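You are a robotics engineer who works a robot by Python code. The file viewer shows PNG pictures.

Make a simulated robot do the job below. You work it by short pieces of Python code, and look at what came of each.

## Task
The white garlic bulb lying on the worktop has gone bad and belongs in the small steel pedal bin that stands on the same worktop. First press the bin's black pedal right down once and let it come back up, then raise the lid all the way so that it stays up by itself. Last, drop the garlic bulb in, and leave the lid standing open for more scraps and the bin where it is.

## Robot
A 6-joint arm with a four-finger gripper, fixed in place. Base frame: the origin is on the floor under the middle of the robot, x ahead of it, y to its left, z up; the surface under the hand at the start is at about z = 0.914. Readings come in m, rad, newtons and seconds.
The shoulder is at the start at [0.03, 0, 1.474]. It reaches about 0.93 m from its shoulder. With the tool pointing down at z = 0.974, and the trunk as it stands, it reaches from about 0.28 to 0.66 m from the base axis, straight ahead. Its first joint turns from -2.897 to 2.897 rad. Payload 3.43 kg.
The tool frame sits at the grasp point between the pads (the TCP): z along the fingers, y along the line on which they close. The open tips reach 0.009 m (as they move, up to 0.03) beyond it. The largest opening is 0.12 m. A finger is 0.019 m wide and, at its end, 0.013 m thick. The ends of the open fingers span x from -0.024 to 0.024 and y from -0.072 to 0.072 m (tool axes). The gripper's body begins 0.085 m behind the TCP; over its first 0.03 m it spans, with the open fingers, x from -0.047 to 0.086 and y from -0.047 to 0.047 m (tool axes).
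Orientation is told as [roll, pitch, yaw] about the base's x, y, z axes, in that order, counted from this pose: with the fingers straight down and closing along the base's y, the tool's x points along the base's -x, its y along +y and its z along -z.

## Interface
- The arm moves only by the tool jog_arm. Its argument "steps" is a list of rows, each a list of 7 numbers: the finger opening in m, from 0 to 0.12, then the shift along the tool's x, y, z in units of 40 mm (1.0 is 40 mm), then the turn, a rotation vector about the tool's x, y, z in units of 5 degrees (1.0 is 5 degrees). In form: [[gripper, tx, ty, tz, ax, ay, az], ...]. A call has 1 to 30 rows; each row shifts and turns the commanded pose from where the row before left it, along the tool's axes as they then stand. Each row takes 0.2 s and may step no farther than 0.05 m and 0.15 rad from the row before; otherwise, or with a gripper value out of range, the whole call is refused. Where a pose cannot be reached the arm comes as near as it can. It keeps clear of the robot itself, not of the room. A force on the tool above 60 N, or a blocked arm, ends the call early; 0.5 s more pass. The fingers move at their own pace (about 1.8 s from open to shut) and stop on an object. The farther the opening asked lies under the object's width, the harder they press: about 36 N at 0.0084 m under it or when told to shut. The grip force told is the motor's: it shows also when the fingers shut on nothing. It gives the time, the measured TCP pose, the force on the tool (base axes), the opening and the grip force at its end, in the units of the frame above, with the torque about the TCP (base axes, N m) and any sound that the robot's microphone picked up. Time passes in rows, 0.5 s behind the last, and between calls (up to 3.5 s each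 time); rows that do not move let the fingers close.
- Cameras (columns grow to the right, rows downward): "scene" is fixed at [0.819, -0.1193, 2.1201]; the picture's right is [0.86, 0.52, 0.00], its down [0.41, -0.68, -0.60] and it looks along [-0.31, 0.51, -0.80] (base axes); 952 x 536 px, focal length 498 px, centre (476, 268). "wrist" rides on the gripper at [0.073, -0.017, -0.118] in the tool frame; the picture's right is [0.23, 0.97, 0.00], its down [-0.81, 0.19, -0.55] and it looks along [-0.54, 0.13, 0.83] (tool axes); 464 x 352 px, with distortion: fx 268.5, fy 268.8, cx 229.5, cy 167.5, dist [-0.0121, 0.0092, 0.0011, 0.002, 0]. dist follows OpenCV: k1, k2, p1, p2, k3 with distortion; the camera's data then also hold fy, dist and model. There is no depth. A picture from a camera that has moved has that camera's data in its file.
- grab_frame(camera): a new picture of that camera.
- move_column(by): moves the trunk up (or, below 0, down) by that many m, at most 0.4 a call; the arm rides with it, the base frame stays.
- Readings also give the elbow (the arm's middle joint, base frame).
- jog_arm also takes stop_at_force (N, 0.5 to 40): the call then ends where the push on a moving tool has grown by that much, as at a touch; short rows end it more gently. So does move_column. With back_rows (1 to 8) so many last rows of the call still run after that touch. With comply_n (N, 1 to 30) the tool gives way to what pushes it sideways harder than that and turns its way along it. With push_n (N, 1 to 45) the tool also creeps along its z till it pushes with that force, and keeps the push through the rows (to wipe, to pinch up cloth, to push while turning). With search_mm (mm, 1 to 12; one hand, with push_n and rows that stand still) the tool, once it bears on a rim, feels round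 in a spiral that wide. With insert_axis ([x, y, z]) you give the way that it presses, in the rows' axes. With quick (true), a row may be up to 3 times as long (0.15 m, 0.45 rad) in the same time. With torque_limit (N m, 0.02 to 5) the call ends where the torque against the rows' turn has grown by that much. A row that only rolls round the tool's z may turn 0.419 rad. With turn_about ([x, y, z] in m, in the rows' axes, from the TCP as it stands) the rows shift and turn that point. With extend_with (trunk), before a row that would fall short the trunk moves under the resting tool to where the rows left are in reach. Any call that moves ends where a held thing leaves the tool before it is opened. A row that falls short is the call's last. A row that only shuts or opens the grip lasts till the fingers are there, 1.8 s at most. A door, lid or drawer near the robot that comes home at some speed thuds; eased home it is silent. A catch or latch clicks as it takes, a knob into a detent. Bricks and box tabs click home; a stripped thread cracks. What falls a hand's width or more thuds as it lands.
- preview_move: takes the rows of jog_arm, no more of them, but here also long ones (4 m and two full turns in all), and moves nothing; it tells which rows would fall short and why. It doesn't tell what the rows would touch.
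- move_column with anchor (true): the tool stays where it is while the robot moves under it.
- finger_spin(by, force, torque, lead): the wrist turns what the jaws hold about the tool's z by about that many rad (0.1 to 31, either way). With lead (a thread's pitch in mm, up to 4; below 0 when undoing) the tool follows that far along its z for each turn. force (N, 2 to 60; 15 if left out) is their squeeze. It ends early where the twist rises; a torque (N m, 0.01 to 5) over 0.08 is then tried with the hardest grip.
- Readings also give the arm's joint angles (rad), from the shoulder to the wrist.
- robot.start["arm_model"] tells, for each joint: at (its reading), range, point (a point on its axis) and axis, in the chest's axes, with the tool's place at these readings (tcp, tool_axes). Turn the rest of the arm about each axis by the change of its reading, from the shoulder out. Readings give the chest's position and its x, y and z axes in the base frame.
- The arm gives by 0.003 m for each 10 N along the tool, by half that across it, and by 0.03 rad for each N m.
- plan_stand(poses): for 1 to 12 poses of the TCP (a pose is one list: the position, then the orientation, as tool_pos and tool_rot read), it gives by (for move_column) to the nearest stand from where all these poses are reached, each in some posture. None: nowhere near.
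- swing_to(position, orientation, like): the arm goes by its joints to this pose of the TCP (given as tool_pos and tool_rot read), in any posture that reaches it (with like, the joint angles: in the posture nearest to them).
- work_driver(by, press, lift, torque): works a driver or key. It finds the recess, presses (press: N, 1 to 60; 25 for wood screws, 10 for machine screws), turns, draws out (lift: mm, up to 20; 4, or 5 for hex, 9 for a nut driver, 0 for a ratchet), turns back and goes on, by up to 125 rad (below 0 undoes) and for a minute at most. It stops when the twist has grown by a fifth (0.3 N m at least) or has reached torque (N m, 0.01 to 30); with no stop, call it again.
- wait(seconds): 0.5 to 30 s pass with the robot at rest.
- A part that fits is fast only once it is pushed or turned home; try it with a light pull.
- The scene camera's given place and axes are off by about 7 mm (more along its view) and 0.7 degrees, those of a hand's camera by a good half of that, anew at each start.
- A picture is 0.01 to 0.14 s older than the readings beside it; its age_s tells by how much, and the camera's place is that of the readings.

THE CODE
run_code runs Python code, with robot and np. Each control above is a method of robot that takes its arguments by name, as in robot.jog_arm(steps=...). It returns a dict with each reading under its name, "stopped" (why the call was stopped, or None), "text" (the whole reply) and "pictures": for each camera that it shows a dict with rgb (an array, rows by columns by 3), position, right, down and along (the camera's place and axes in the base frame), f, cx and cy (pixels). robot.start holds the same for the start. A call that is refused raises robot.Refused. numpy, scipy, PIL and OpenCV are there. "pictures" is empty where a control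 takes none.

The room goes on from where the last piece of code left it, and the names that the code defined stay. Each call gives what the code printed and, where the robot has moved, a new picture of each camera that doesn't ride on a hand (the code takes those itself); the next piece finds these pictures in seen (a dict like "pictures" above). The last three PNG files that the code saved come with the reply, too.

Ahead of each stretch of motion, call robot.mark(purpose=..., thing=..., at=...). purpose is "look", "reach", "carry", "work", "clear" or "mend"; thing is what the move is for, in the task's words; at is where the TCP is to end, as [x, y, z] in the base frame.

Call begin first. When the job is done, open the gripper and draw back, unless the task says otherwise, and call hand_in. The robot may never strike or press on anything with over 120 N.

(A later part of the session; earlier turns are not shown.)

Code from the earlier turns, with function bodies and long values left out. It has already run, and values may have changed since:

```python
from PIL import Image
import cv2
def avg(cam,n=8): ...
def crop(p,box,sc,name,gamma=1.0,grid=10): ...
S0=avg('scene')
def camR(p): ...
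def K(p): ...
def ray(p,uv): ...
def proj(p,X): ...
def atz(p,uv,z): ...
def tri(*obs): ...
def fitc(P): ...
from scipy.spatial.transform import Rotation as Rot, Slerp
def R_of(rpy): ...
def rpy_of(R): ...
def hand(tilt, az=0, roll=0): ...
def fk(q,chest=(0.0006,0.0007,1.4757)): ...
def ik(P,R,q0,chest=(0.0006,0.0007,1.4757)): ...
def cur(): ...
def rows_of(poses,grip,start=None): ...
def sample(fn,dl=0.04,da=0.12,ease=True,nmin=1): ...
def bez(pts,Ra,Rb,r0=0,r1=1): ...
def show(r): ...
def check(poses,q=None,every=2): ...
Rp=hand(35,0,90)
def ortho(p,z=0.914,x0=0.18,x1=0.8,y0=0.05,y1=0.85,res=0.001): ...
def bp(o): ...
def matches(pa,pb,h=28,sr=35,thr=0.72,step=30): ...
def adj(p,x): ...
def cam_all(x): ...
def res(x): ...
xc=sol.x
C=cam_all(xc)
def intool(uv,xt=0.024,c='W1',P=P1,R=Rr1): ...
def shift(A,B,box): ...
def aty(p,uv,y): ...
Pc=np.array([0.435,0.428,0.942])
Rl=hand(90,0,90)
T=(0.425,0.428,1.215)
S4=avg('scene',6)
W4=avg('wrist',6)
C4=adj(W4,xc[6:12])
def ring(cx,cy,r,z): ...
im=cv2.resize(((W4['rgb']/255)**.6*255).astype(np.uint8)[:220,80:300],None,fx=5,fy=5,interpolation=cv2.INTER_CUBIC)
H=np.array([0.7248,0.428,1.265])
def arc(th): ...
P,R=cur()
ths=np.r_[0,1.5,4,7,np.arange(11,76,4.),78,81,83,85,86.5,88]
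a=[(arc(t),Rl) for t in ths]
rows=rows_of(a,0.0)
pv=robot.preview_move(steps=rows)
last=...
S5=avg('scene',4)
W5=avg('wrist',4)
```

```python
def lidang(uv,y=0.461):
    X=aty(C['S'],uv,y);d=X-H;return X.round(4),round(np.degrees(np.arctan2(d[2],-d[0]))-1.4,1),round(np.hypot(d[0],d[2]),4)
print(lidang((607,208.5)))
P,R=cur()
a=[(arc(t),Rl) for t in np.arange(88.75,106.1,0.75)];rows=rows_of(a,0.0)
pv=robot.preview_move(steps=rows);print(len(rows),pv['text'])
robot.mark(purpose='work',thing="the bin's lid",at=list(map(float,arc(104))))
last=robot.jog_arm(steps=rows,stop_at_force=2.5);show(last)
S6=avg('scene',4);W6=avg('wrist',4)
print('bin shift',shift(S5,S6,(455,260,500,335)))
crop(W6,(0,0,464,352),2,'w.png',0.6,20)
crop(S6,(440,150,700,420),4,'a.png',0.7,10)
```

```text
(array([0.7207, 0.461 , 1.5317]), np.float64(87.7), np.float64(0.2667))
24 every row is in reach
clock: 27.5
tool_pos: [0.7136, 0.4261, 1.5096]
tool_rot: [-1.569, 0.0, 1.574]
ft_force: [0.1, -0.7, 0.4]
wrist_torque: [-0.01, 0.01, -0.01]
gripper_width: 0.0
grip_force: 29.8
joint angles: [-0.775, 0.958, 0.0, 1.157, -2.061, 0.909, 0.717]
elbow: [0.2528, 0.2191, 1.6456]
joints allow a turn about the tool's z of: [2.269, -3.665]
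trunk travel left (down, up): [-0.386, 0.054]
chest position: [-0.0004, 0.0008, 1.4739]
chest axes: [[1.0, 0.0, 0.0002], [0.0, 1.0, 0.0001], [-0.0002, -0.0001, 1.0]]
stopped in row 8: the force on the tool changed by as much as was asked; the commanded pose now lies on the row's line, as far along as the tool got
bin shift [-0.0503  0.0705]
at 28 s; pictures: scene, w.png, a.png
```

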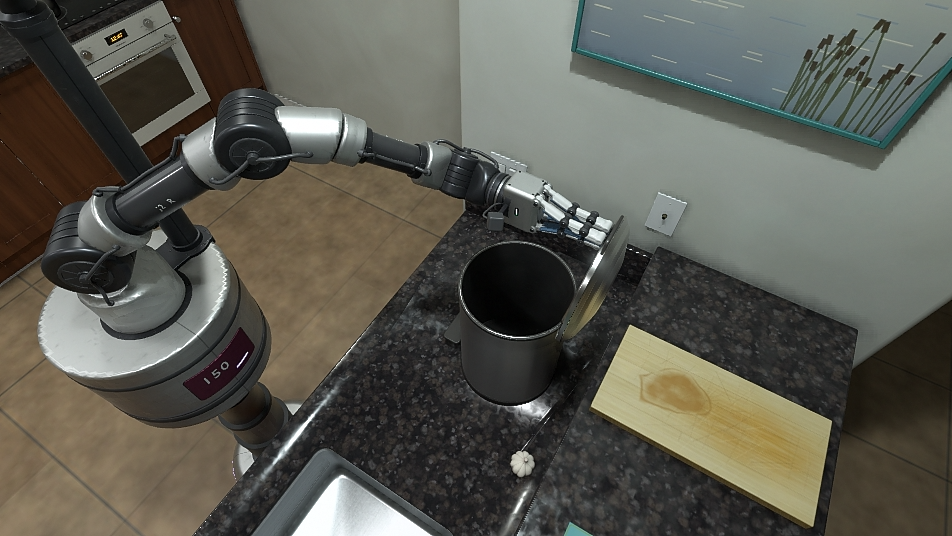

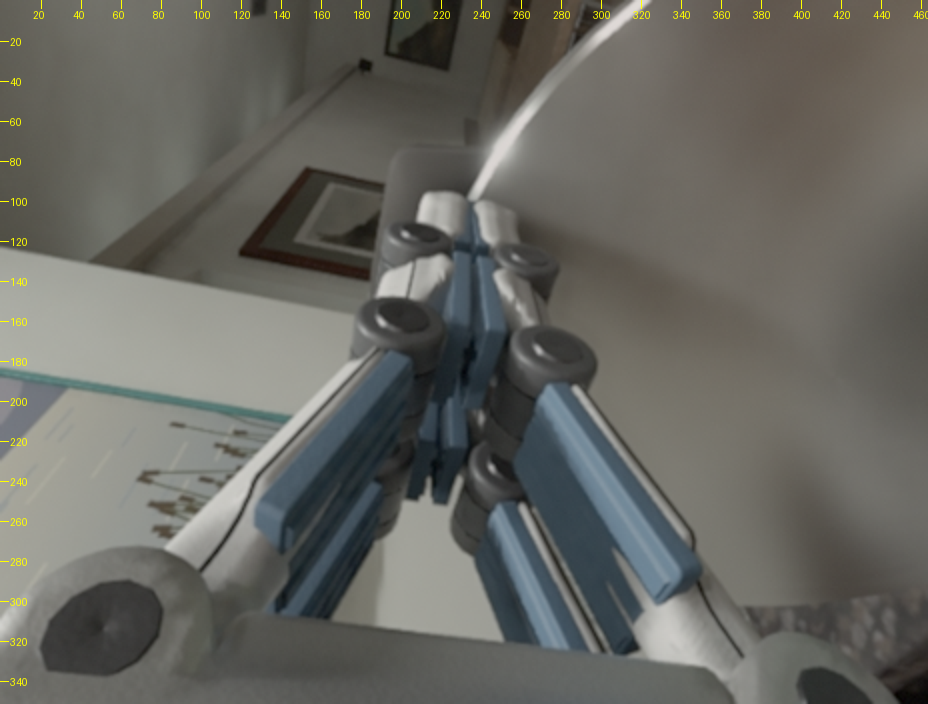

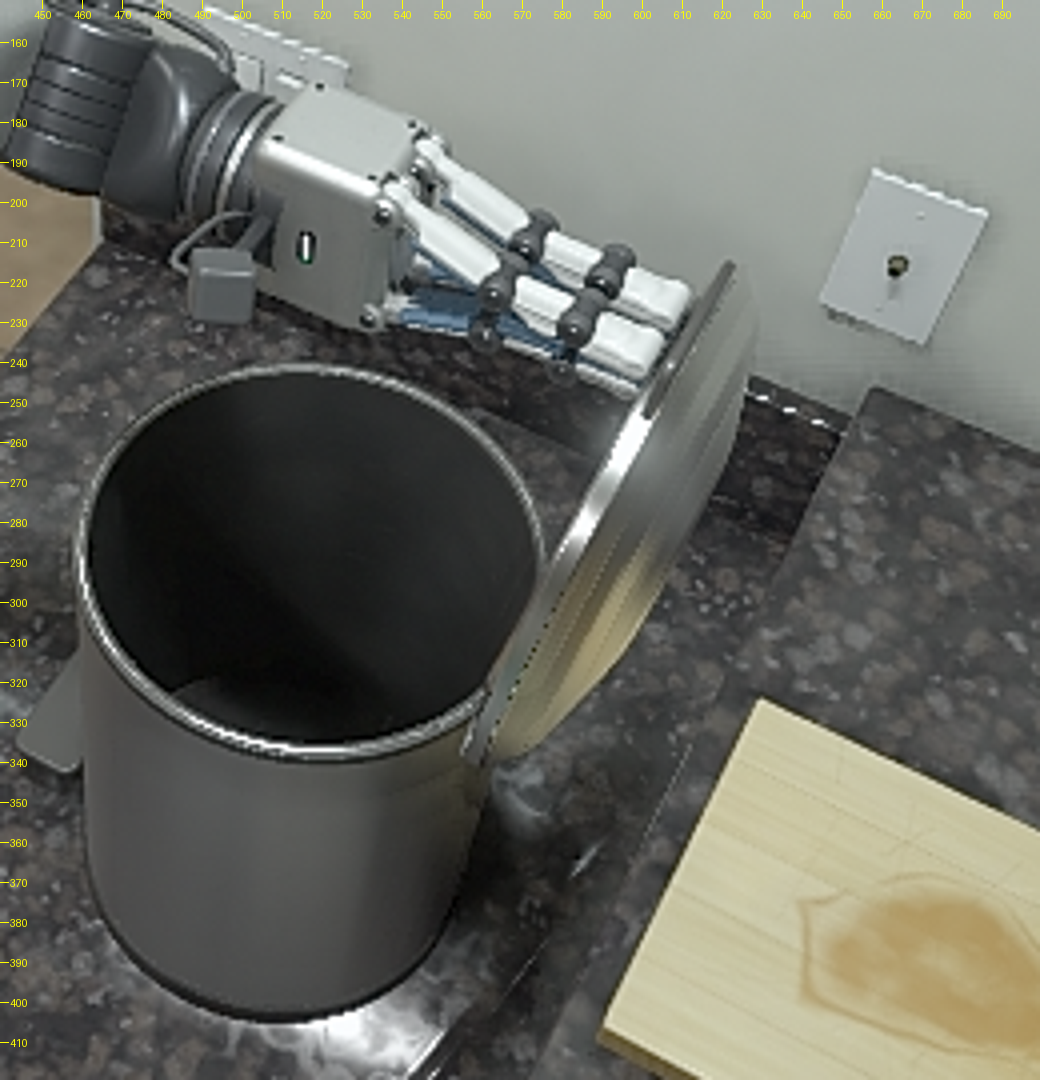

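```python
print(lidang((622,214.5)))
last=robot.jog_arm(steps=[[0,0,0,0.0015/0.04,0,0,0]]*2+[[0,0,0,0,0,0,0]]*2);show(last)
S7=avg('scene',4)
print('bin shift',shift(S6,S7,(455,260,500,335)),'lid',shift(S6,S7,(614,208,632,232)),'base',shift(S0,S7,(470,385,520,410)))
crop(S7,(440,150,700,420),4,'a.png',0.7,10)
```

```text
(array([0.7459, 0.461 , 1.5319]), np.float64(93.1), np.float64(0.2678))
clock: 28.4
tool_pos: [0.7146, 0.4274, 1.5094]
tool_rot: [-1.568, 0.0, 1.574]
ft_force: [-4.4, -2.5, -0.9]
mean force: [-5.11, -1.85, 0.55]
wrist_torque: [-0.03, 0.03, -0.01]
gripper_width: 0.0
grip_force: 29.5
joint angles: [-0.773, 0.965, 0.0, 1.147, -2.056, 0.906, 0.709]
elbow: [0.2551, 0.2176, 1.645]
joints allow a turn about the tool's z of: [2.269, -3.665]
trunk travel left (down, up): [-0.386, 0.054]
chest position: [-0.0007, -0.0011, 1.4746]
chest axes: [[1.0, 0.0, 0.0007], [0.0, 1.0, 0.0003], [-0.0007, -0.0003, 1.0]]
bin shift [-0.0186  0.2557] lid [0.0488 0.276 ] base [0.0923 0.3748]
at 28 s; pictures: scene, a.png
```

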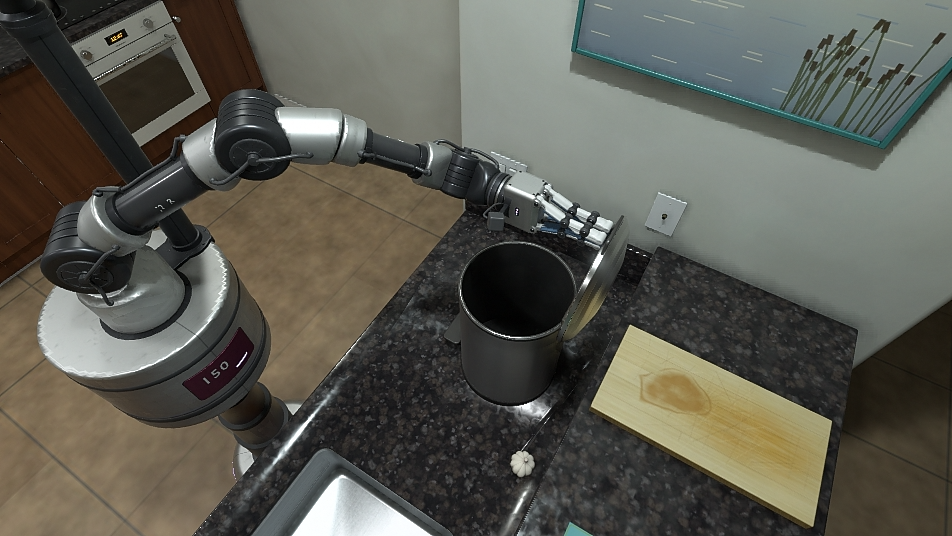

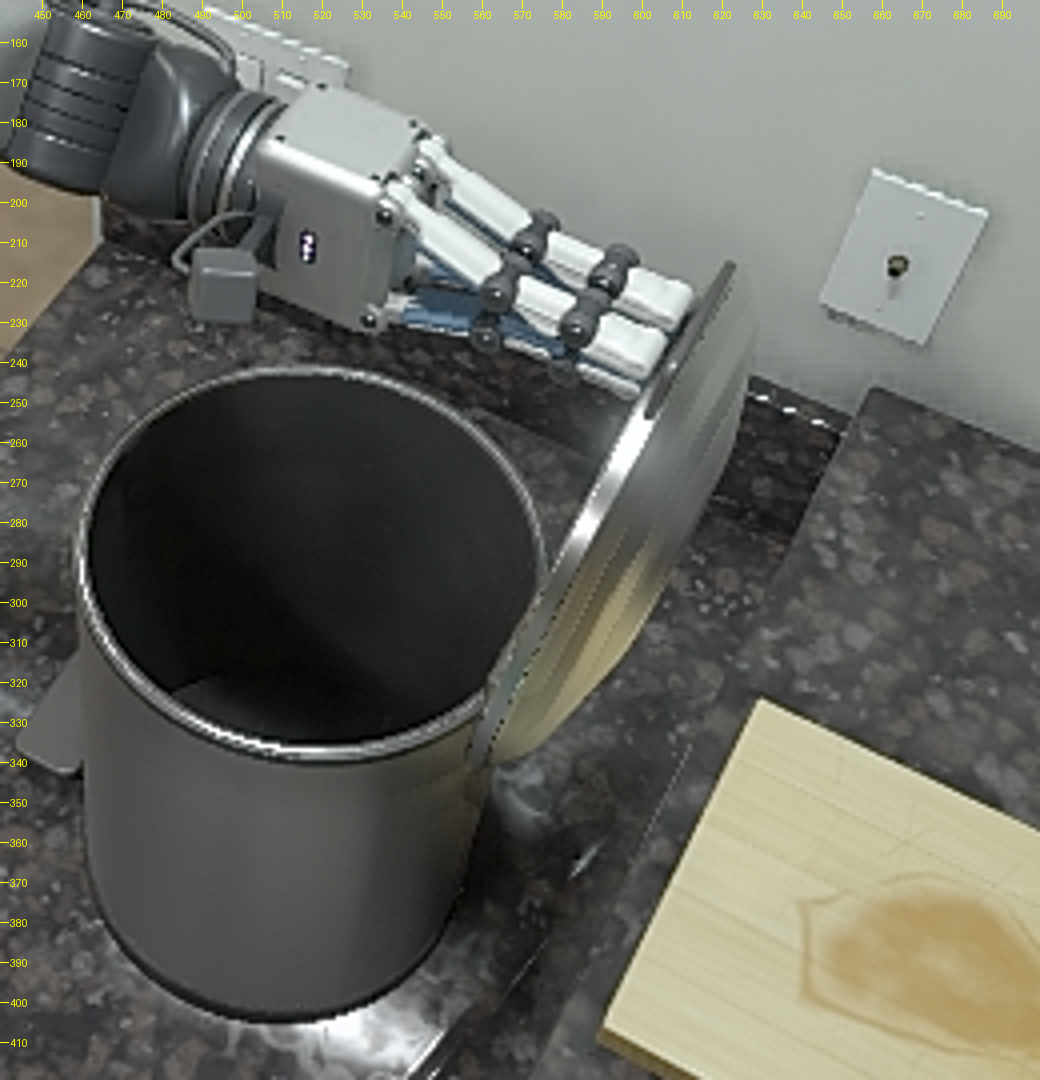

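```python
Sc=C['S']
print('garlic',atz(Sc,(522.3,464),0.934),tri((Sc,(522.3,464)),(C['W0'],(112.3,163))))
print('width',np.linalg.norm(atz(Sc,(510.3,464),0.934)-atz(Sc,(534.5,464),0.934)))
print('bar corner',tri((Sc,(657,247)),(C['W0'],(279,234))))
for uv in [(657,247),(600,357),(560,440),(535,492)]:print('bar edge',atz(Sc,uv,1.095))
for uv in [(212,196),(232,199),(268,205),(100,176)]:print('bar foot',atz(C['W0'],uv,0.914))
for uv in [(195,533),(300,410)]:print('edge',atz(Sc,uv,0.914))
print('chest front',aty(Sc,(208,347),0),aty(Sc,(243,386),0),aty(Sc,(248,393),0))
az=16;Rg=hand(25,az,0)
P,R=cur();T=np.array([0.685,0.19,1.20])
a=sample(bez([P,(0.56,0.43,1.51),(0.58,0.15,1.48),T],R,Rg,0.12,1),dl=0.04,da=0.12)
def clear(poses):
    hp=np.array([(x,y,z) for x in(-.024,.024) for y in(-.065,.065) for z in(.03,-.04)]+[(x,y,z) for x in(-.047,.095) for y in(-.05,.05) for z in(-.085,-.15,-.25)])
    for i,(p,r) in enumerate(poses):
        X=p+hp@r.T
        db=np.hypot(np.maximum(np.hypot(X[:,0]-.598,X[:,1]-.428)-.127,0),np.maximum(X[:,2]-1.27,0)).min()
        dl=np.hypot(np.maximum(np.hypot(X[:,2]-1.395,X[:,1]-.428)-.135,0),np.maximum(np.abs(X[:,0]-.752)-.025,0)).min()
        print(i,p.round(3),round(db,3),round(dl,3))
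clear(a);q=check(a,every=4)
g=[0.0]*3+[0.085]*(len(a)-3);rows=rows_of(a,g)
print(robot.preview_move(steps=rows)['text'])
for dz in (0.1,0.12,0.15):
    for t in (22,25): print(dz,t,ik(np.array([0.746,0.207,0.954]),hand(t,az,0),q,(0,0.001,1.474-dz)))
```

```text
garlic [0.7556 0.2103 0.934 ] (array([0.7534, 0.2091, 0.9292]), [0.0031, 0.0031])
width 0.055177663438147104
bar corner (array([0.8095, 0.8376, 1.0881]), [0.002, 0.002])
bar edge [0.8101 0.8338 1.095 ]
bar edge [0.8054 0.4607 1.095 ]
bar edge [0.8079 0.2466 1.095 ]
bar edge [0.8093 0.1328 1.095 ]
bar foot [0.8344 0.5909 0.914 ]
bar foot [0.8316 0.6728 0.914 ]
bar foot [0.8297 0.8246 0.914 ]
bar foot [0.8335 0.1551 0.914 ]
edge [ 0.2211 -0.2726  0.914 ]
edge [0.2254 0.0458 0.914 ]
chest front [0.1675 0.     1.2656] [0.1604 0.     1.0741] [0.1476 0.     1.0187]
0 [0.702 0.427 1.509] 0.174 0.0
1 [0.677 0.422 1.509] 0.174 0.02
2 [0.653 0.409 1.506] 0.169 0.046
3 [0.637 0.395 1.503] 0.162 0.063
4 [0.625 0.378 1.498] 0.155 0.069
5 [0.615 0.358 1.492] 0.147 0.073
6 [0.608 0.337 1.483] 0.137 0.078
7 [0.604 0.314 1.472] 0.126 0.082
8 [0.602 0.292 1.458] 0.114 0.087
9 [0.604 0.27  1.441] 0.1 0.094
10 [0.607 0.249 1.422] 0.086 0.103
11 [0.613 0.23  1.399] 0.074 0.104
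12 [0.622 0.213 1.372] 0.064 0.099
13 [0.632 0.2   1.341] 0.055 0.097
14 [0.645 0.191 1.307] 0.052 0.1
15 [0.658 0.187 1.271] 0.059 0.103
16 [0.672 0.187 1.236] 0.058 0.094
17 [0.681 0.188 1.212] 0.061 0.091
18 [0.685 0.19  1.2  ] 0.061 0.092
0 [0.702 0.427 1.509] [-0.79  0.94  0.    1.2  -2.06  0.93  0.73] 0.0 elb [0.25 0.22 1.65] wr [0.45 0.43 1.51]
4 [0.625 0.378 1.498] [-0.85  0.7   0.    1.54 -1.82  0.96  0.89] 0.0 elb [0.2  0.19 1.72] wr [0.38 0.4  1.55]
8 [0.602 0.292 1.458] [-0.74  0.54  0.    1.72 -1.51  0.76  0.99] 0.0 elb [0.19 0.14 1.76] wr [0.39 0.33 1.58]
12 [0.622 0.213 1.372] [-0.5   0.58  0.    1.74 -1.15  0.44  0.89] 0.0 elb [0.23 0.11 1.75] wr [0.46 0.23 1.56]
16 [0.672 0.187 1.236] [-0.31  0.91  0.    1.46 -0.21  0.31  0.16] 0.0 elb [0.32 0.09 1.66] wr [0.56 0.17 1.46]
18 [0.685 0.19  1.2  ] [-0.28  1.02  0.    1.33 -0.01  0.35  0.01] 0.0 elb [0.34 0.09 1.63] wr [0.58 0.16 1.42]
every row is in reach
0.1 22 (array([-0.2803,  1.6367,  0.    ,  0.4535, -0.0006,  0.6675,  0.0013]), np.float64(1.5363322056809864e-10))
0.1 25 (array([-0.2803,  1.5631,  0.    ,  0.6328, -0.0009,  0.5094,  0.0016]), np.float64(1.5550209892723907e-08))
0.12 22 (array([-0.2803,  1.5565,  0.    ,  0.5613, -0.0006,  0.6399,  0.0014]), np.float64(3.133173300197691e-11))
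0.12 25 (array([-0.2803,  1.4994,  0.    ,  0.7054, -0.0009,  0.5004,  0.0017]), np.float64(2.785870569340363e-11))
0.15 22 (array([-0.2803,  1.4634,  0.    ,  0.6646, -0.0006,  0.6296,  0.0014]), np.float64(6.586221893433353e-11))
0.15 25 (array([-0.2803,  1.4163,  0.    ,  0.787 , -0.0009,  0.5019,  0.0017]), np.float64(1.6285471044800636e-09))
at 28 s; pictures: scene
```

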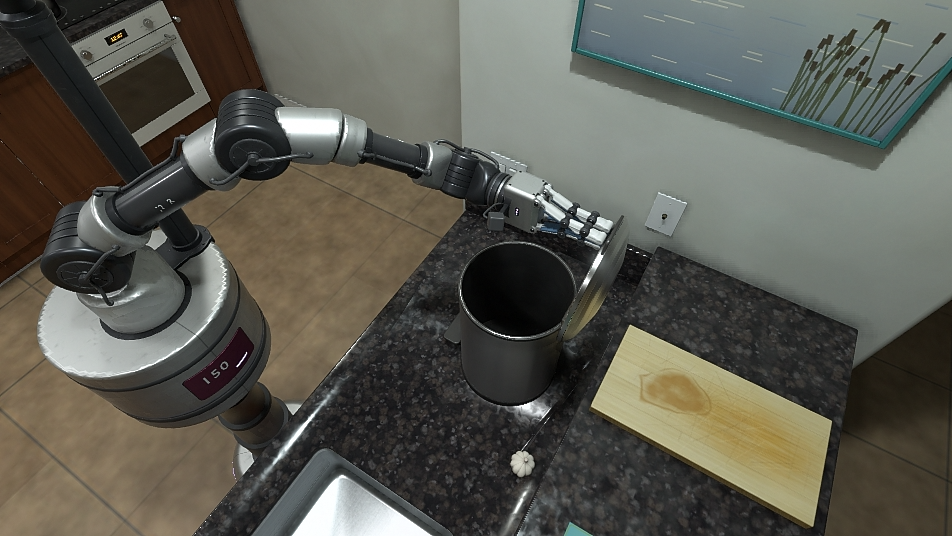

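```python
Rg=hand(22,az,0)
P,R=cur();T=np.array([0.705,0.195,1.17])
a=sample(bez([P,(0.55,0.43,1.51),(0.59,0.15,1.48),T],R,Rg,0.12,0.95),dl=0.04,da=0.12)
g=[0.0]*3+[0.085]*(len(a)-3);rows=rows_of(a,g)
pv=robot.preview_move(steps=rows);print(pv['text'])
assert 'every row' in pv['text']
robot.mark(purpose='reach',thing="the white garlic bulb",at=[0.705,0.195,1.05])
last=robot.jog_arm(steps=rows);show(last)
if last['stopped'] is None:
    last=robot.move_column(by=-0.12);show(last)
L8=last
S8=avg('scene',4);W8=avg('wrist',6)
print('lid',shift(S6,S8,(618,208,632,226)),'base',shift(S0,S8,(470,385,520,410)))
crop(W8,(0,0,464,352),3,'w.png',0.7,20)
```

```text
every row is in reach
clock: 32.9
tool_pos: [0.7072, 0.1943, 1.1687]
tool_rot: [0.0, -0.387, 0.279]
ft_force: [0.5, -0.1, 0.0]
wrist_torque: [0.0, -0.02, -0.03]
gripper_width: 0.0853
grip_force: 0.0
joint angles: [-0.279, 1.159, 0.0, 1.119, -0.002, 0.475, 0.002]
elbow: [0.3538, 0.0942, 1.5834]
joints allow a turn about the tool's z of: [2.967, -2.967]
trunk travel left (down, up): [-0.386, 0.054]
chest position: [-0.0, -0.0006, 1.4743]
chest axes: [[1.0, 0.0, -0.0001], [0.0, 1.0, 0.0001], [0.0001, -0.0001, 1.0]]
clock: 34.9
tool_pos: [0.7065, 0.1939, 1.0505]
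tool_rot: [0.001, -0.389, 0.281]
ft_force: [1.6, 0.5, -0.4]
wrist_torque: [0.04, 0.0, -0.02]
gripper_width: 0.0853
grip_force: 0.1
joint angles: [-0.279, 1.155, 0.0, 1.122, -0.002, 0.476, 0.002]
elbow: [0.3559, 0.0924, 1.4637]
trunk travel left (down, up): [-0.266, 0.174]
chest position: [-0.0005, -0.0003, 1.353]
chest axes: [[1.0, 0.0, 0.0001], [0.0, 1.0, 0.0001], [-0.0001, -0.0001, 1.0]]
Traceback (most recent call last):
  File "code17", line 14, in <module>
    print('lid',shift(S6,S8,(618,208,632,226)),'base',shift(S0,S8,(470,385,520,410)))
                                                      ~~~~~^^^^^^^^^^^^^^^^^^^^^^^^^
  File "code10", line 8, in shift
    return cv2.findTransformECC(a,b,np.eye(2,3,dtype=np.float32),cv2.MOTION_TRANSLATION)[1][:,2]
           ~~~~~~~~~~~~~~~~~~~~^^^^^^^^^^^^^^^^^^^^^^^^^^^^^^^^^^^^^^^^^^^^^^^^^^^^^^^^^
cv2.error: OpenCV(4.12.0) /io/opencv/modules/video/src/ecc.cpp:589: error: (-7:Iterations do not converge) The algorithm stopped before its convergence. The correlation is going to be minimized. Images may be uncorrelated or non-overlapped in function 'findTransformECC'
at 35 s; pictures: scene
```

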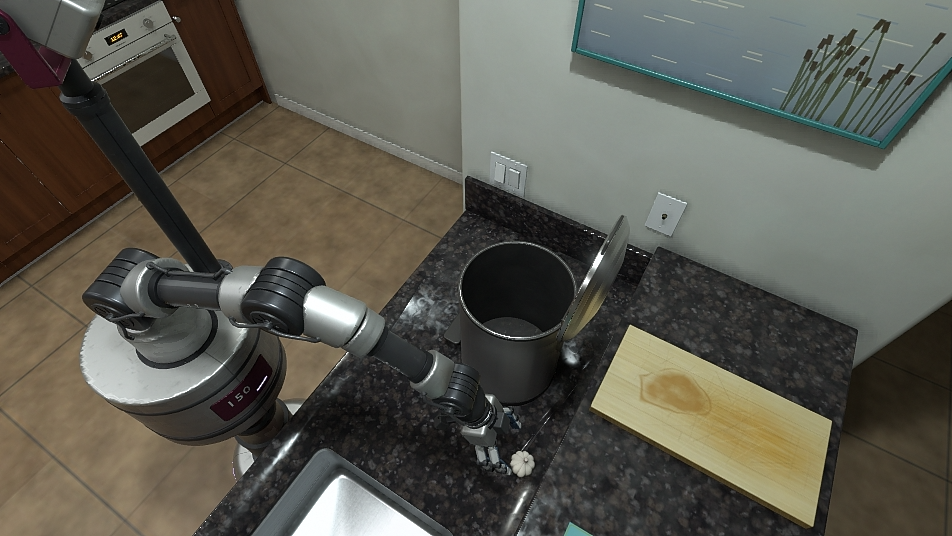

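```python
print('lid',shift(S6,S8,(618,208,632,226)))
crop(W8,(0,0,464,352),2,'w.png',0.7,20)
crop(W8,(190,10,310,130),8,'w2.png',1,10)
crop(S8,(460,400,560,490),9,'a.png',0.8,10)
C8=adj(W8,xc[6:12]);print(W8['position'],proj(C8,[(0.7556,0.2103,0.934),(0.7605,0.2142,0.9641)]))
```

```text
lid [0.0849 0.2469]
[0.6039 0.1453 1.1292] [[230.6591  92.5403]
 [228.9866 121.6311]]
at 35 s; pictures: w.png, w2.png, a.png
```

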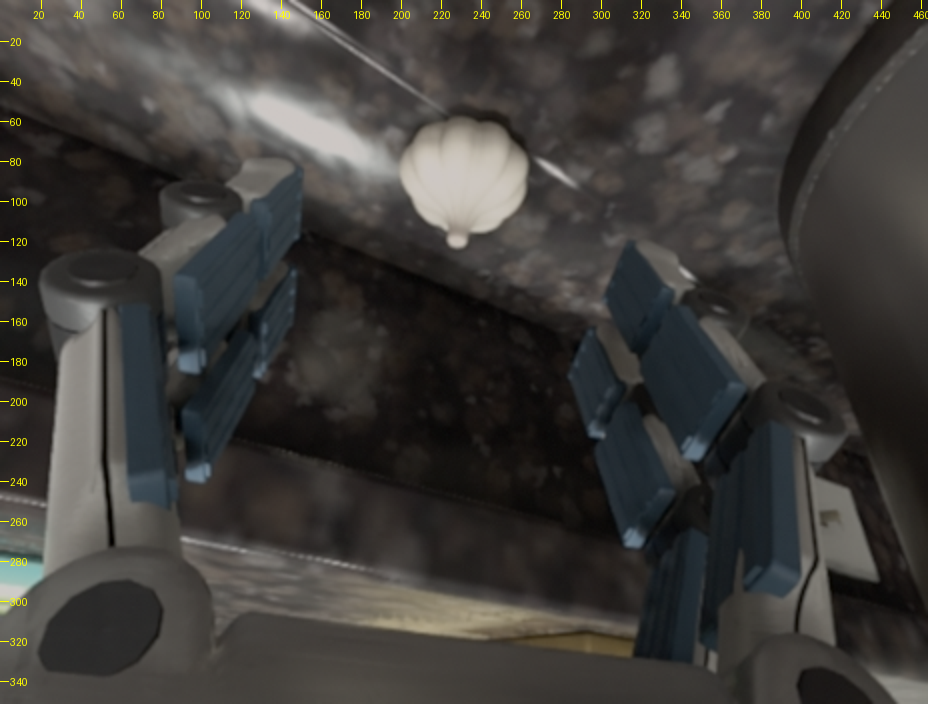

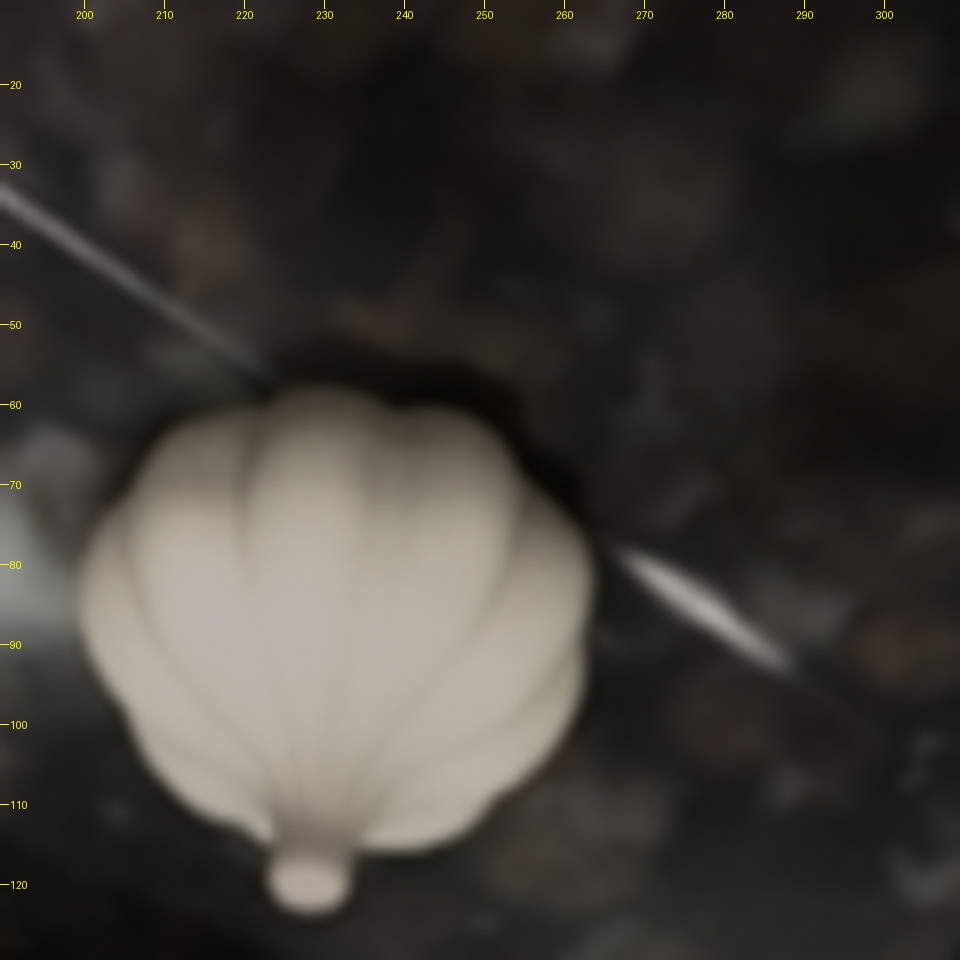

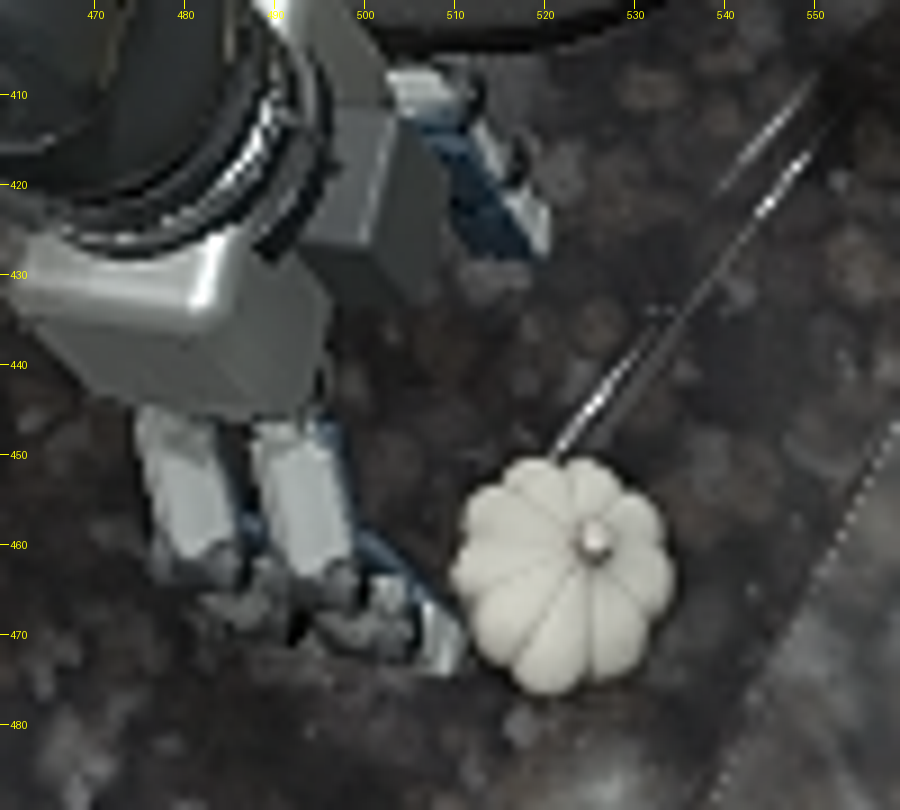

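```python
G=tri((C8,(231.3,86)),(Sc,(522.2,463.5)));print(G,tri((C8,(228,120.5)),(Sc,(525.5,459.5))))
print('width',np.linalg.norm(atz(C8,(199.3,84),0.932)-atz(C8,(263.5,84),0.932)),atz(C8,(231.3,86),0.932))
print('line',[atz(C8,uv,.914) for uv in[(190,33),(268,79),(288,93)]],[atz(Sc,uv,.914) for uv in[(521.5,450),(549,417)]])
C['W8']=C8;P8,R8=np.array(L8['tool_pos']),R_of(L8['tool_rot'])
for uv in [(149,83),(314,120)]:print(intool(uv,0.024,'W8',P8,R8))
for uv in [(147,160),(284,186)]:print(intool(uv,-0.024,'W8',P8,R8))
m=matches(C8,Sc,h=20,sr=15,thr=0.65,step=12);d=np.array([k[3] for k in m]);print(len(d),np.median(d,0) if len(d) else 0)
if len(m):print(np.median([tri((C8,k[0]),(Sc,k[1]))[0] for k in m],0))
```

```text
(array([0.7545, 0.2114, 0.9268]), [0.0017, 0.0017]) (array([0.759 , 0.2132, 0.9651]), [0.0007, 0.0007])
width 0.0568145705874632 [0.7505 0.2079 0.932 ]
line [array([0.7352, 0.159 , 0.914 ]), array([0.7384, 0.2388, 0.914 ]), array([0.7415, 0.2644, 0.914 ])] [array([0.7379, 0.243 , 0.914 ]), array([0.7585, 0.3478, 0.914 ])]
[ 0.024  -0.0473  0.0249]
[0.024  0.0417 0.0254]
[-0.024  -0.0458  0.0272]
[-0.024   0.0419  0.0274]
37 [-0.001  0.003  0.   ]
[0.7268 0.2878 0.9139]
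at 35 s; pictures: none, as the robot has not moved
```

```python
P,R=cur();Tg=np.array([0.7473,0.2095,0.9535])
a=sample(bez([P,Tg-0.04*Rg[:,2],Tg],R,Rg),dl=0.02)
robot.mark(purpose='reach',thing="the white garlic bulb",at=list(map(float,Tg)))
last=robot.jog_arm(steps=rows_of(a,0.08));show(last)
W9=avg('wrist',3);crop(W9,(0,0,464,352),2,'w0.png',0.7,20)
P,R=cur()
if np.linalg.norm(P-Tg)<0.004 and np.linalg.norm(last['ft_force'])<3:
    last=robot.jog_arm(steps=[[0.047,0,0,0,0,0,0]]);show(last)
    W10=avg('wrist',3);crop(W10,(0,0,464,352),2,'w.png',0.7,20)
```

```text
clock: 37.0
tool_pos: [0.7469, 0.2103, 0.9523]
tool_rot: [0.001, -0.383, 0.281]
ft_force: [0.0, 0.6, 0.7]
wrist_torque: [-0.03, 0.03, -0.01]
gripper_width: 0.0798
grip_force: 0.1
joint angles: [-0.286, 1.587, 0.0, 0.501, -0.005, 0.67, 0.009]
elbow: [0.3679, 0.0993, 1.3126]
joints allow a turn about the tool's z of: [2.967, -2.967]
trunk travel left (down, up): [-0.266, 0.174]
chest position: [-0.0004, -0.0002, 1.353]
chest axes: [[1.0, 0.0, 0.0001], [0.0, 1.0, 0.0], [-0.0001, 0.0, 1.0]]
clock: 38.3
tool_pos: [0.7468, 0.2104, 0.9523]
tool_rot: [0.001, -0.383, 0.281]
ft_force: [0.4, 0.4, -0.3]
mean force: [0.25, 0.02, 0.38]
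wrist_torque: [-0.02, 0.06, 0.03]
gripper_width: 0.0558
grip_force: 35.1
joint angles: [-0.286, 1.585, 0.0, 0.504, -0.003, 0.668, 0.009]
elbow: [0.365, 0.0991, 1.3117]
joints allow a turn about the tool's z of: [2.967, -2.967]
trunk travel left (down, up): [-0.266, 0.174]
chest position: [-0.0003, -0.0002, 1.353]
chest axes: [[1.0, 0.0, 0.0], [0.0, 1.0, 0.0], [0.0, 0.0, 1.0]]
at 38 s; pictures: scene, w0.png, w.png
```

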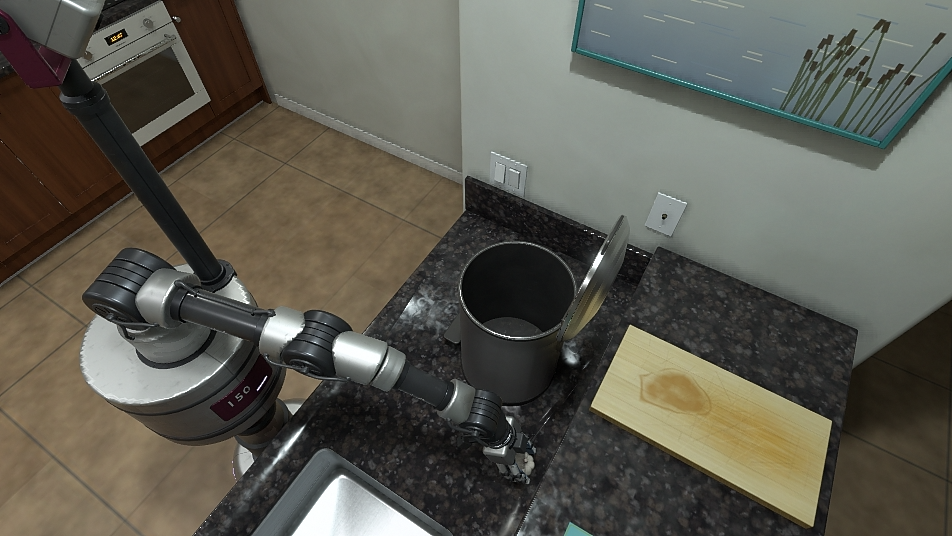

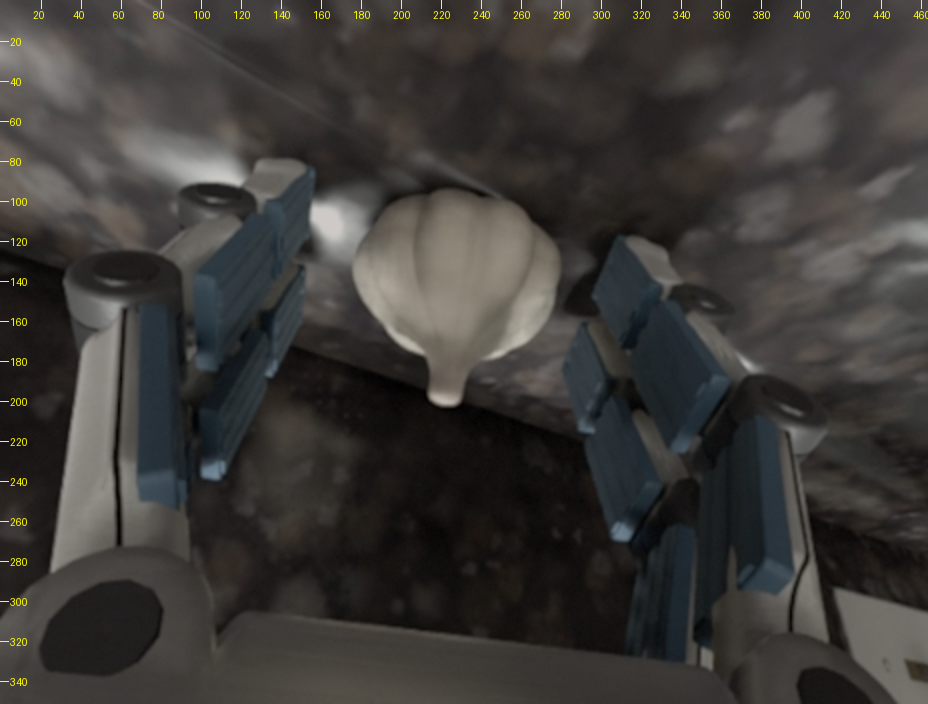

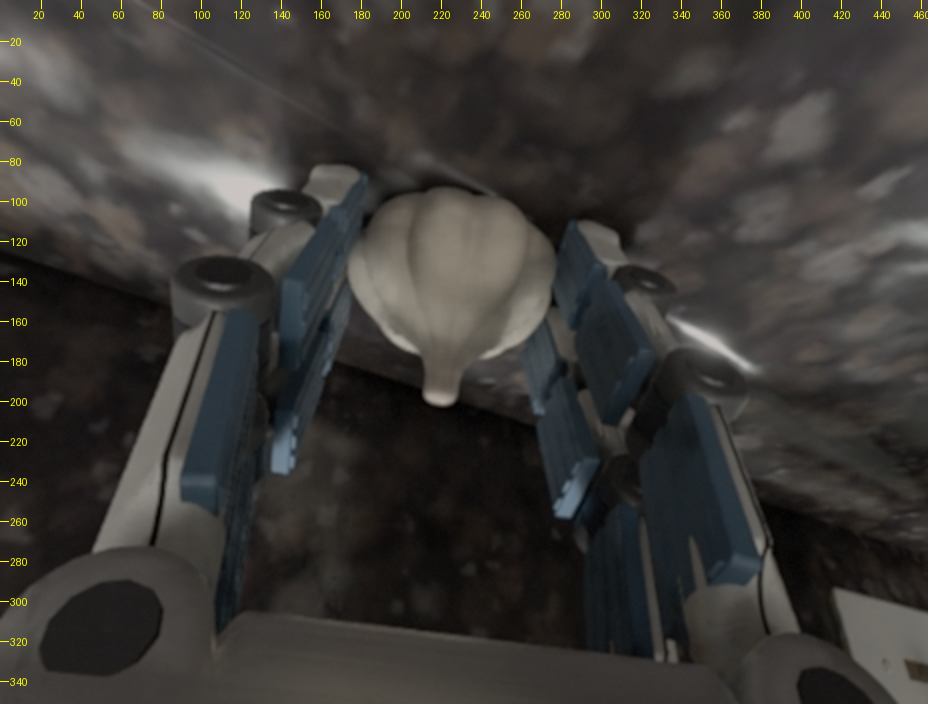

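```python
from scipy.interpolate import CubicSpline
P,R=cur();Rd=hand(22,34,0)
wp=np.array([P,(0.733,0.206,1.02),(0.665,0.192,1.22),(0.615,0.228,1.335),(0.592,0.315,1.37),(0.588,0.40,1.335),(0.59,0.422,1.265)])
u=np.r_[0,np.cumsum(np.linalg.norm(np.diff(wp,axis=0),axis=1))];cs=CubicSpline(u/u[-1],wp,bc_type='natural');sl=Slerp([0,1],Rot.from_matrix([R,Rd]))
a=sample(lambda t:(cs(t),sl(float(np.clip((t-.3)/.6,0,1))).as_matrix()),dl=0.035)
clear(a);check(a,every=4)
rows=rows_of(a,0.047);print(len(rows),robot.preview_move(steps=rows)['text'])
```

```text
0 [0.745 0.21  0.963] 0.063 0.132
1 [0.74  0.208 0.986] 0.062 0.12
2 [0.733 0.206 1.019] 0.061 0.107
3 [0.725 0.203 1.052] 0.061 0.101
4 [0.715 0.2   1.085] 0.06 0.101
5 [0.705 0.196 1.117] 0.06 0.101
6 [0.693 0.194 1.149] 0.06 0.096
7 [0.681 0.192 1.181] 0.058 0.098
8 [0.668 0.192 1.212] 0.054 0.094
9 [0.655 0.194 1.244] 0.048 0.097
10 [0.642 0.198 1.275] 0.038 0.103
11 [0.629 0.208 1.305] 0.029 0.105
12 [0.617 0.225 1.332] 0.034 0.109
13 [0.606 0.25  1.352] 0.046 0.113
14 [0.598 0.28  1.365] 0.058 0.092
15 [0.592 0.314 1.37 ] 0.063 0.078
16 [0.589 0.347 1.366] 0.059 0.076
17 [0.588 0.379 1.353] 0.047 0.076
18 [0.588 0.403 1.33 ] 0.023 0.075
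19 [0.589 0.416 1.299] 0.0 0.074
20 [0.59  0.42  1.276] 0.0 0.074
21 [0.59  0.422 1.265] 0.0 0.075
0 [0.745 0.21  0.963] [-0.29  1.52  0.    0.6  -0.    0.64  0.01] 0.0 elb [0.37 0.1  1.33] wr [0.66 0.18 1.19]
4 [0.715 0.2   1.085] [-0.28  1.12  0.    1.07  0.    0.57  0.  ] 0.0 elb [0.35 0.09 1.47] wr [0.63 0.17 1.31]
8 [0.668 0.192 1.212] [-0.28  0.78  0.    1.33  0.03  0.65 -0.07] 0.0 elb [0.29 0.08 1.58] wr [0.58 0.16 1.44]
12 [0.617 0.225 1.332] [-0.35  0.55  0.    1.36  0.04  0.85 -0.11] 0.0 elb [0.23 0.07 1.64] wr [0.53 0.19 1.56]
16 [0.589 0.347 1.366] [-0.56  0.63  0.    1.12 -0.01  1.01  0.02] 0.0 elb [0.23 0.13 1.62] wr [0.51 0.3  1.6 ]
20 [0.59  0.42  1.276] [-0.65  0.82  0.    1.04 -0.03  0.89  0.07] 0.0 elb [0.26 0.17 1.57] wr [0.51 0.37 1.51]
21 [0.59  0.422 1.265] [-0.65  0.84  0.    1.05 -0.03  0.87  0.08] 0.0 elb [0.26 0.17 1.56] wr [0.51 0.37 1.49]
22 every row is in reach
at 38 s; pictures: scene
```

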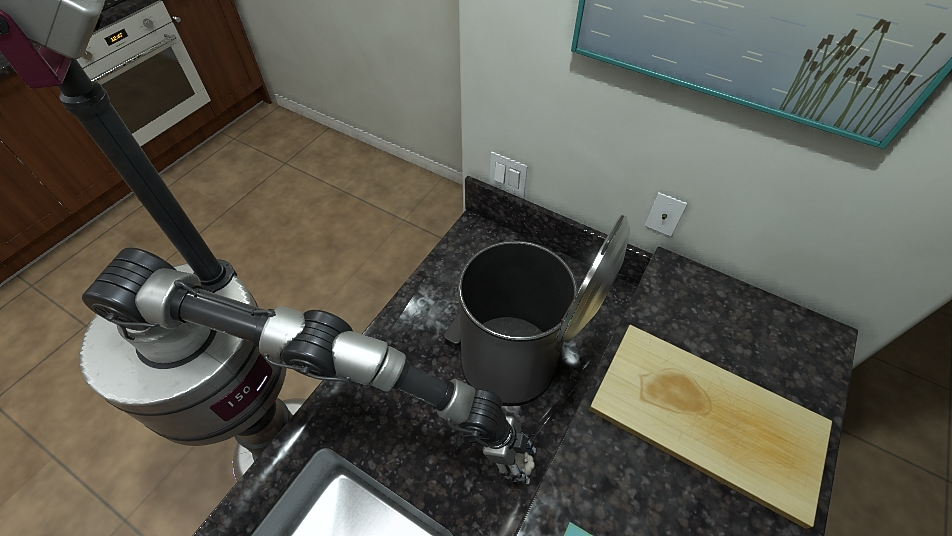

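```python
robot.mark(purpose='carry',thing="the white garlic bulb",at=[0.59,0.422,1.265])
last=robot.jog_arm(steps=rows);show(last)
W11=avg('wrist',3);crop(W11,(0,0,464,352),2,'w.png',0.7,20)
```

```text
clock: 43.2
tool_pos: [0.5909, 0.4226, 1.2633]
tool_rot: [-0.006, -0.38, 0.589]
ft_force: [0.5, 0.7, 0.0]
wrist_torque: [-0.03, 0.01, -0.01]
gripper_width: 0.0558
grip_force: 34.7
joint angles: [-0.656, 0.846, 0.0, 1.04, -0.038, 0.876, 0.086]
elbow: [0.261, 0.1765, 1.5609]
joints allow a turn about the tool's z of: [2.793, -2.967]
trunk travel left (down, up): [-0.266, 0.174]
chest position: [-0.0004, -0.0004, 1.353]
chest axes: [[1.0, 0.0, 0.0001], [0.0, 1.0, 0.0002], [-0.0001, -0.0002, 1.0]]
at 43 s; pictures: scene, w.png
```

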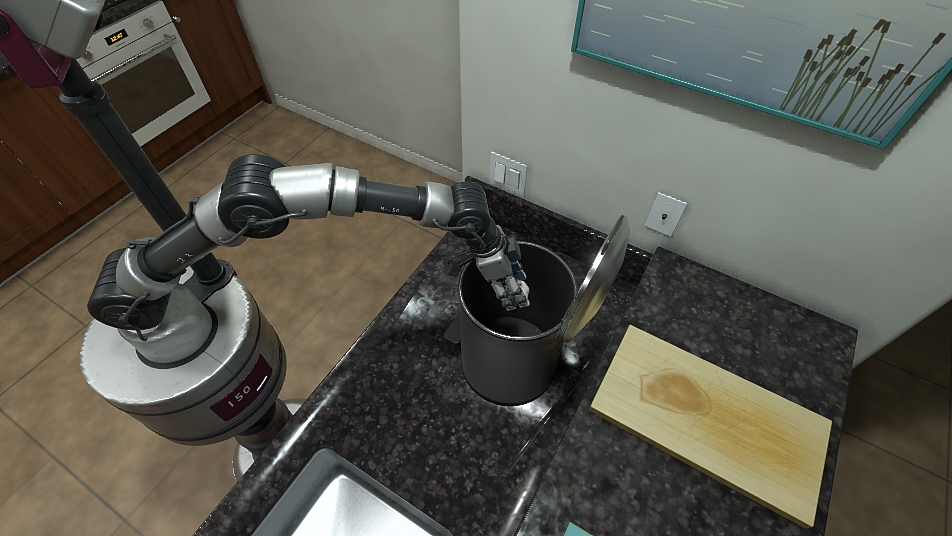

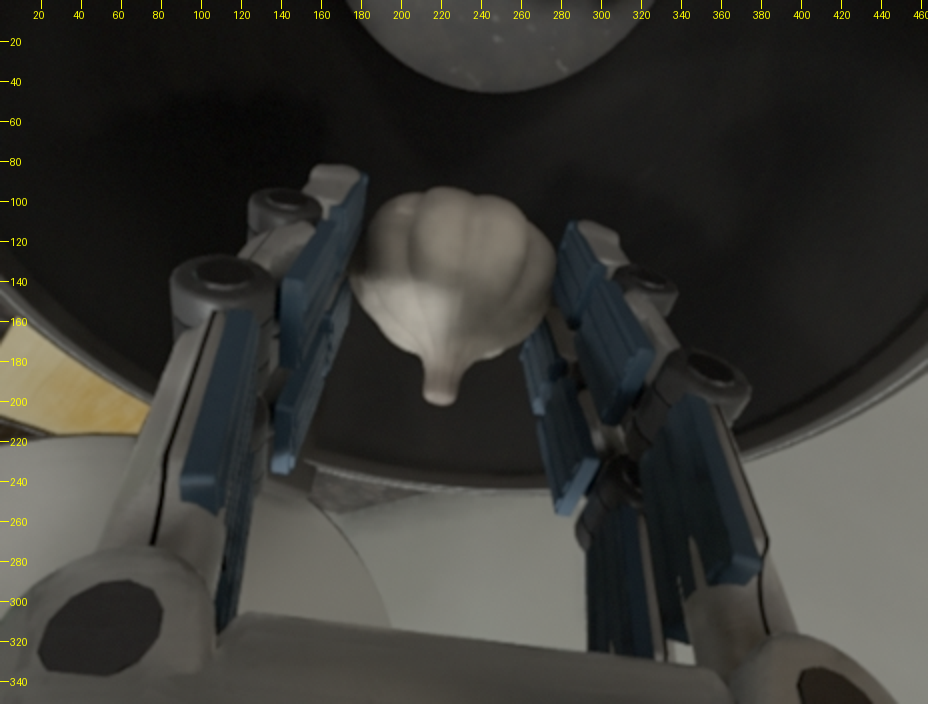

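```python
T=[0.44,0.315,1.42]
robot.mark(purpose='clear',thing="the white garlic bulb",at=T)
last=robot.jog_arm(steps=[[0.09,0,0,0,0,0,0]]);show(last)
W12=avg('wrist',3);crop(W12,(0,0,464,352),2,'w.png',0.6,20)
P,R=cur()
a=sample(bez([P,(0.57,0.408,1.41),T],R,R),dl=0.04);rows=rows_of(a,0.09)
pv=robot.preview_move(steps=rows);print(pv['text'])
if 'every row' in pv['text']:
    last=robot.jog_arm(steps=rows);show(last)
S13=avg('scene',6);W13=avg('wrist',3)
crop(W13,(0,0,464,352),2,'w2.png',0.6,20)
crop(S13,(420,190,680,490),4,'a.png',0.6,20)
print('lid',shift(S6,S13,(618,208,632,226)),'base',shift(S0,S13,(470,385,520,410)),'pedal',shift(S0,S13,(440,325,460,346)))
```

```text
clock: 44.2
tool_pos: [0.5931, 0.4215, 1.2637]
tool_rot: [-0.006, -0.38, 0.589]
ft_force: [0.2, 0.6, 0.2]
mean force: [-0.16, -0.19, -0.13]
wrist_torque: [0.03, -0.02, 0.01]
gripper_width: 0.0899
grip_force: 0.1
joint angles: [-0.654, 0.848, 0.0, 1.042, -0.038, 0.873, 0.086]
elbow: [0.2614, 0.177, 1.5616]
joints allow a turn about the tool's z of: [2.793, -2.967]
trunk travel left (down, up): [-0.266, 0.174]
chest position: [-0.0003, -0.0002, 1.353]
chest axes: [[1.0, 0.0, 0.0], [0.0, 1.0, 0.0], [0.0, 0.0, 1.0]]
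heard: thud
every row is in reach
clock: 46.7
tool_pos: [0.4382, 0.3158, 1.4204]
tool_rot: [-0.003, -0.384, 0.591]
ft_force: [0.2, 0.4, 1.0]
wrist_torque: [0.02, -0.01, 0.02]
gripper_width: 0.0899
grip_force: 0.1
joint angles: [-0.675, 0.176, 0.0, 1.646, -0.045, 0.937, 0.105]
elbow: [0.1036, 0.0607, 1.6932]
joints allow a turn about the tool's z of: [2.793, -2.967]
trunk travel left (down, up): [-0.266, 0.174]
chest position: [-0.0002, -0.0002, 1.353]
chest axes: [[1.0, 0.0, -0.0001], [0.0, 1.0, 0.0], [0.0001, 0.0, 1.0]]
lid [0.0639 0.2696] base [0.0881 0.3895] pedal [-0.0885  0.5117]
at 47 s; pictures: scene, w.png, w2.png, a.png
```

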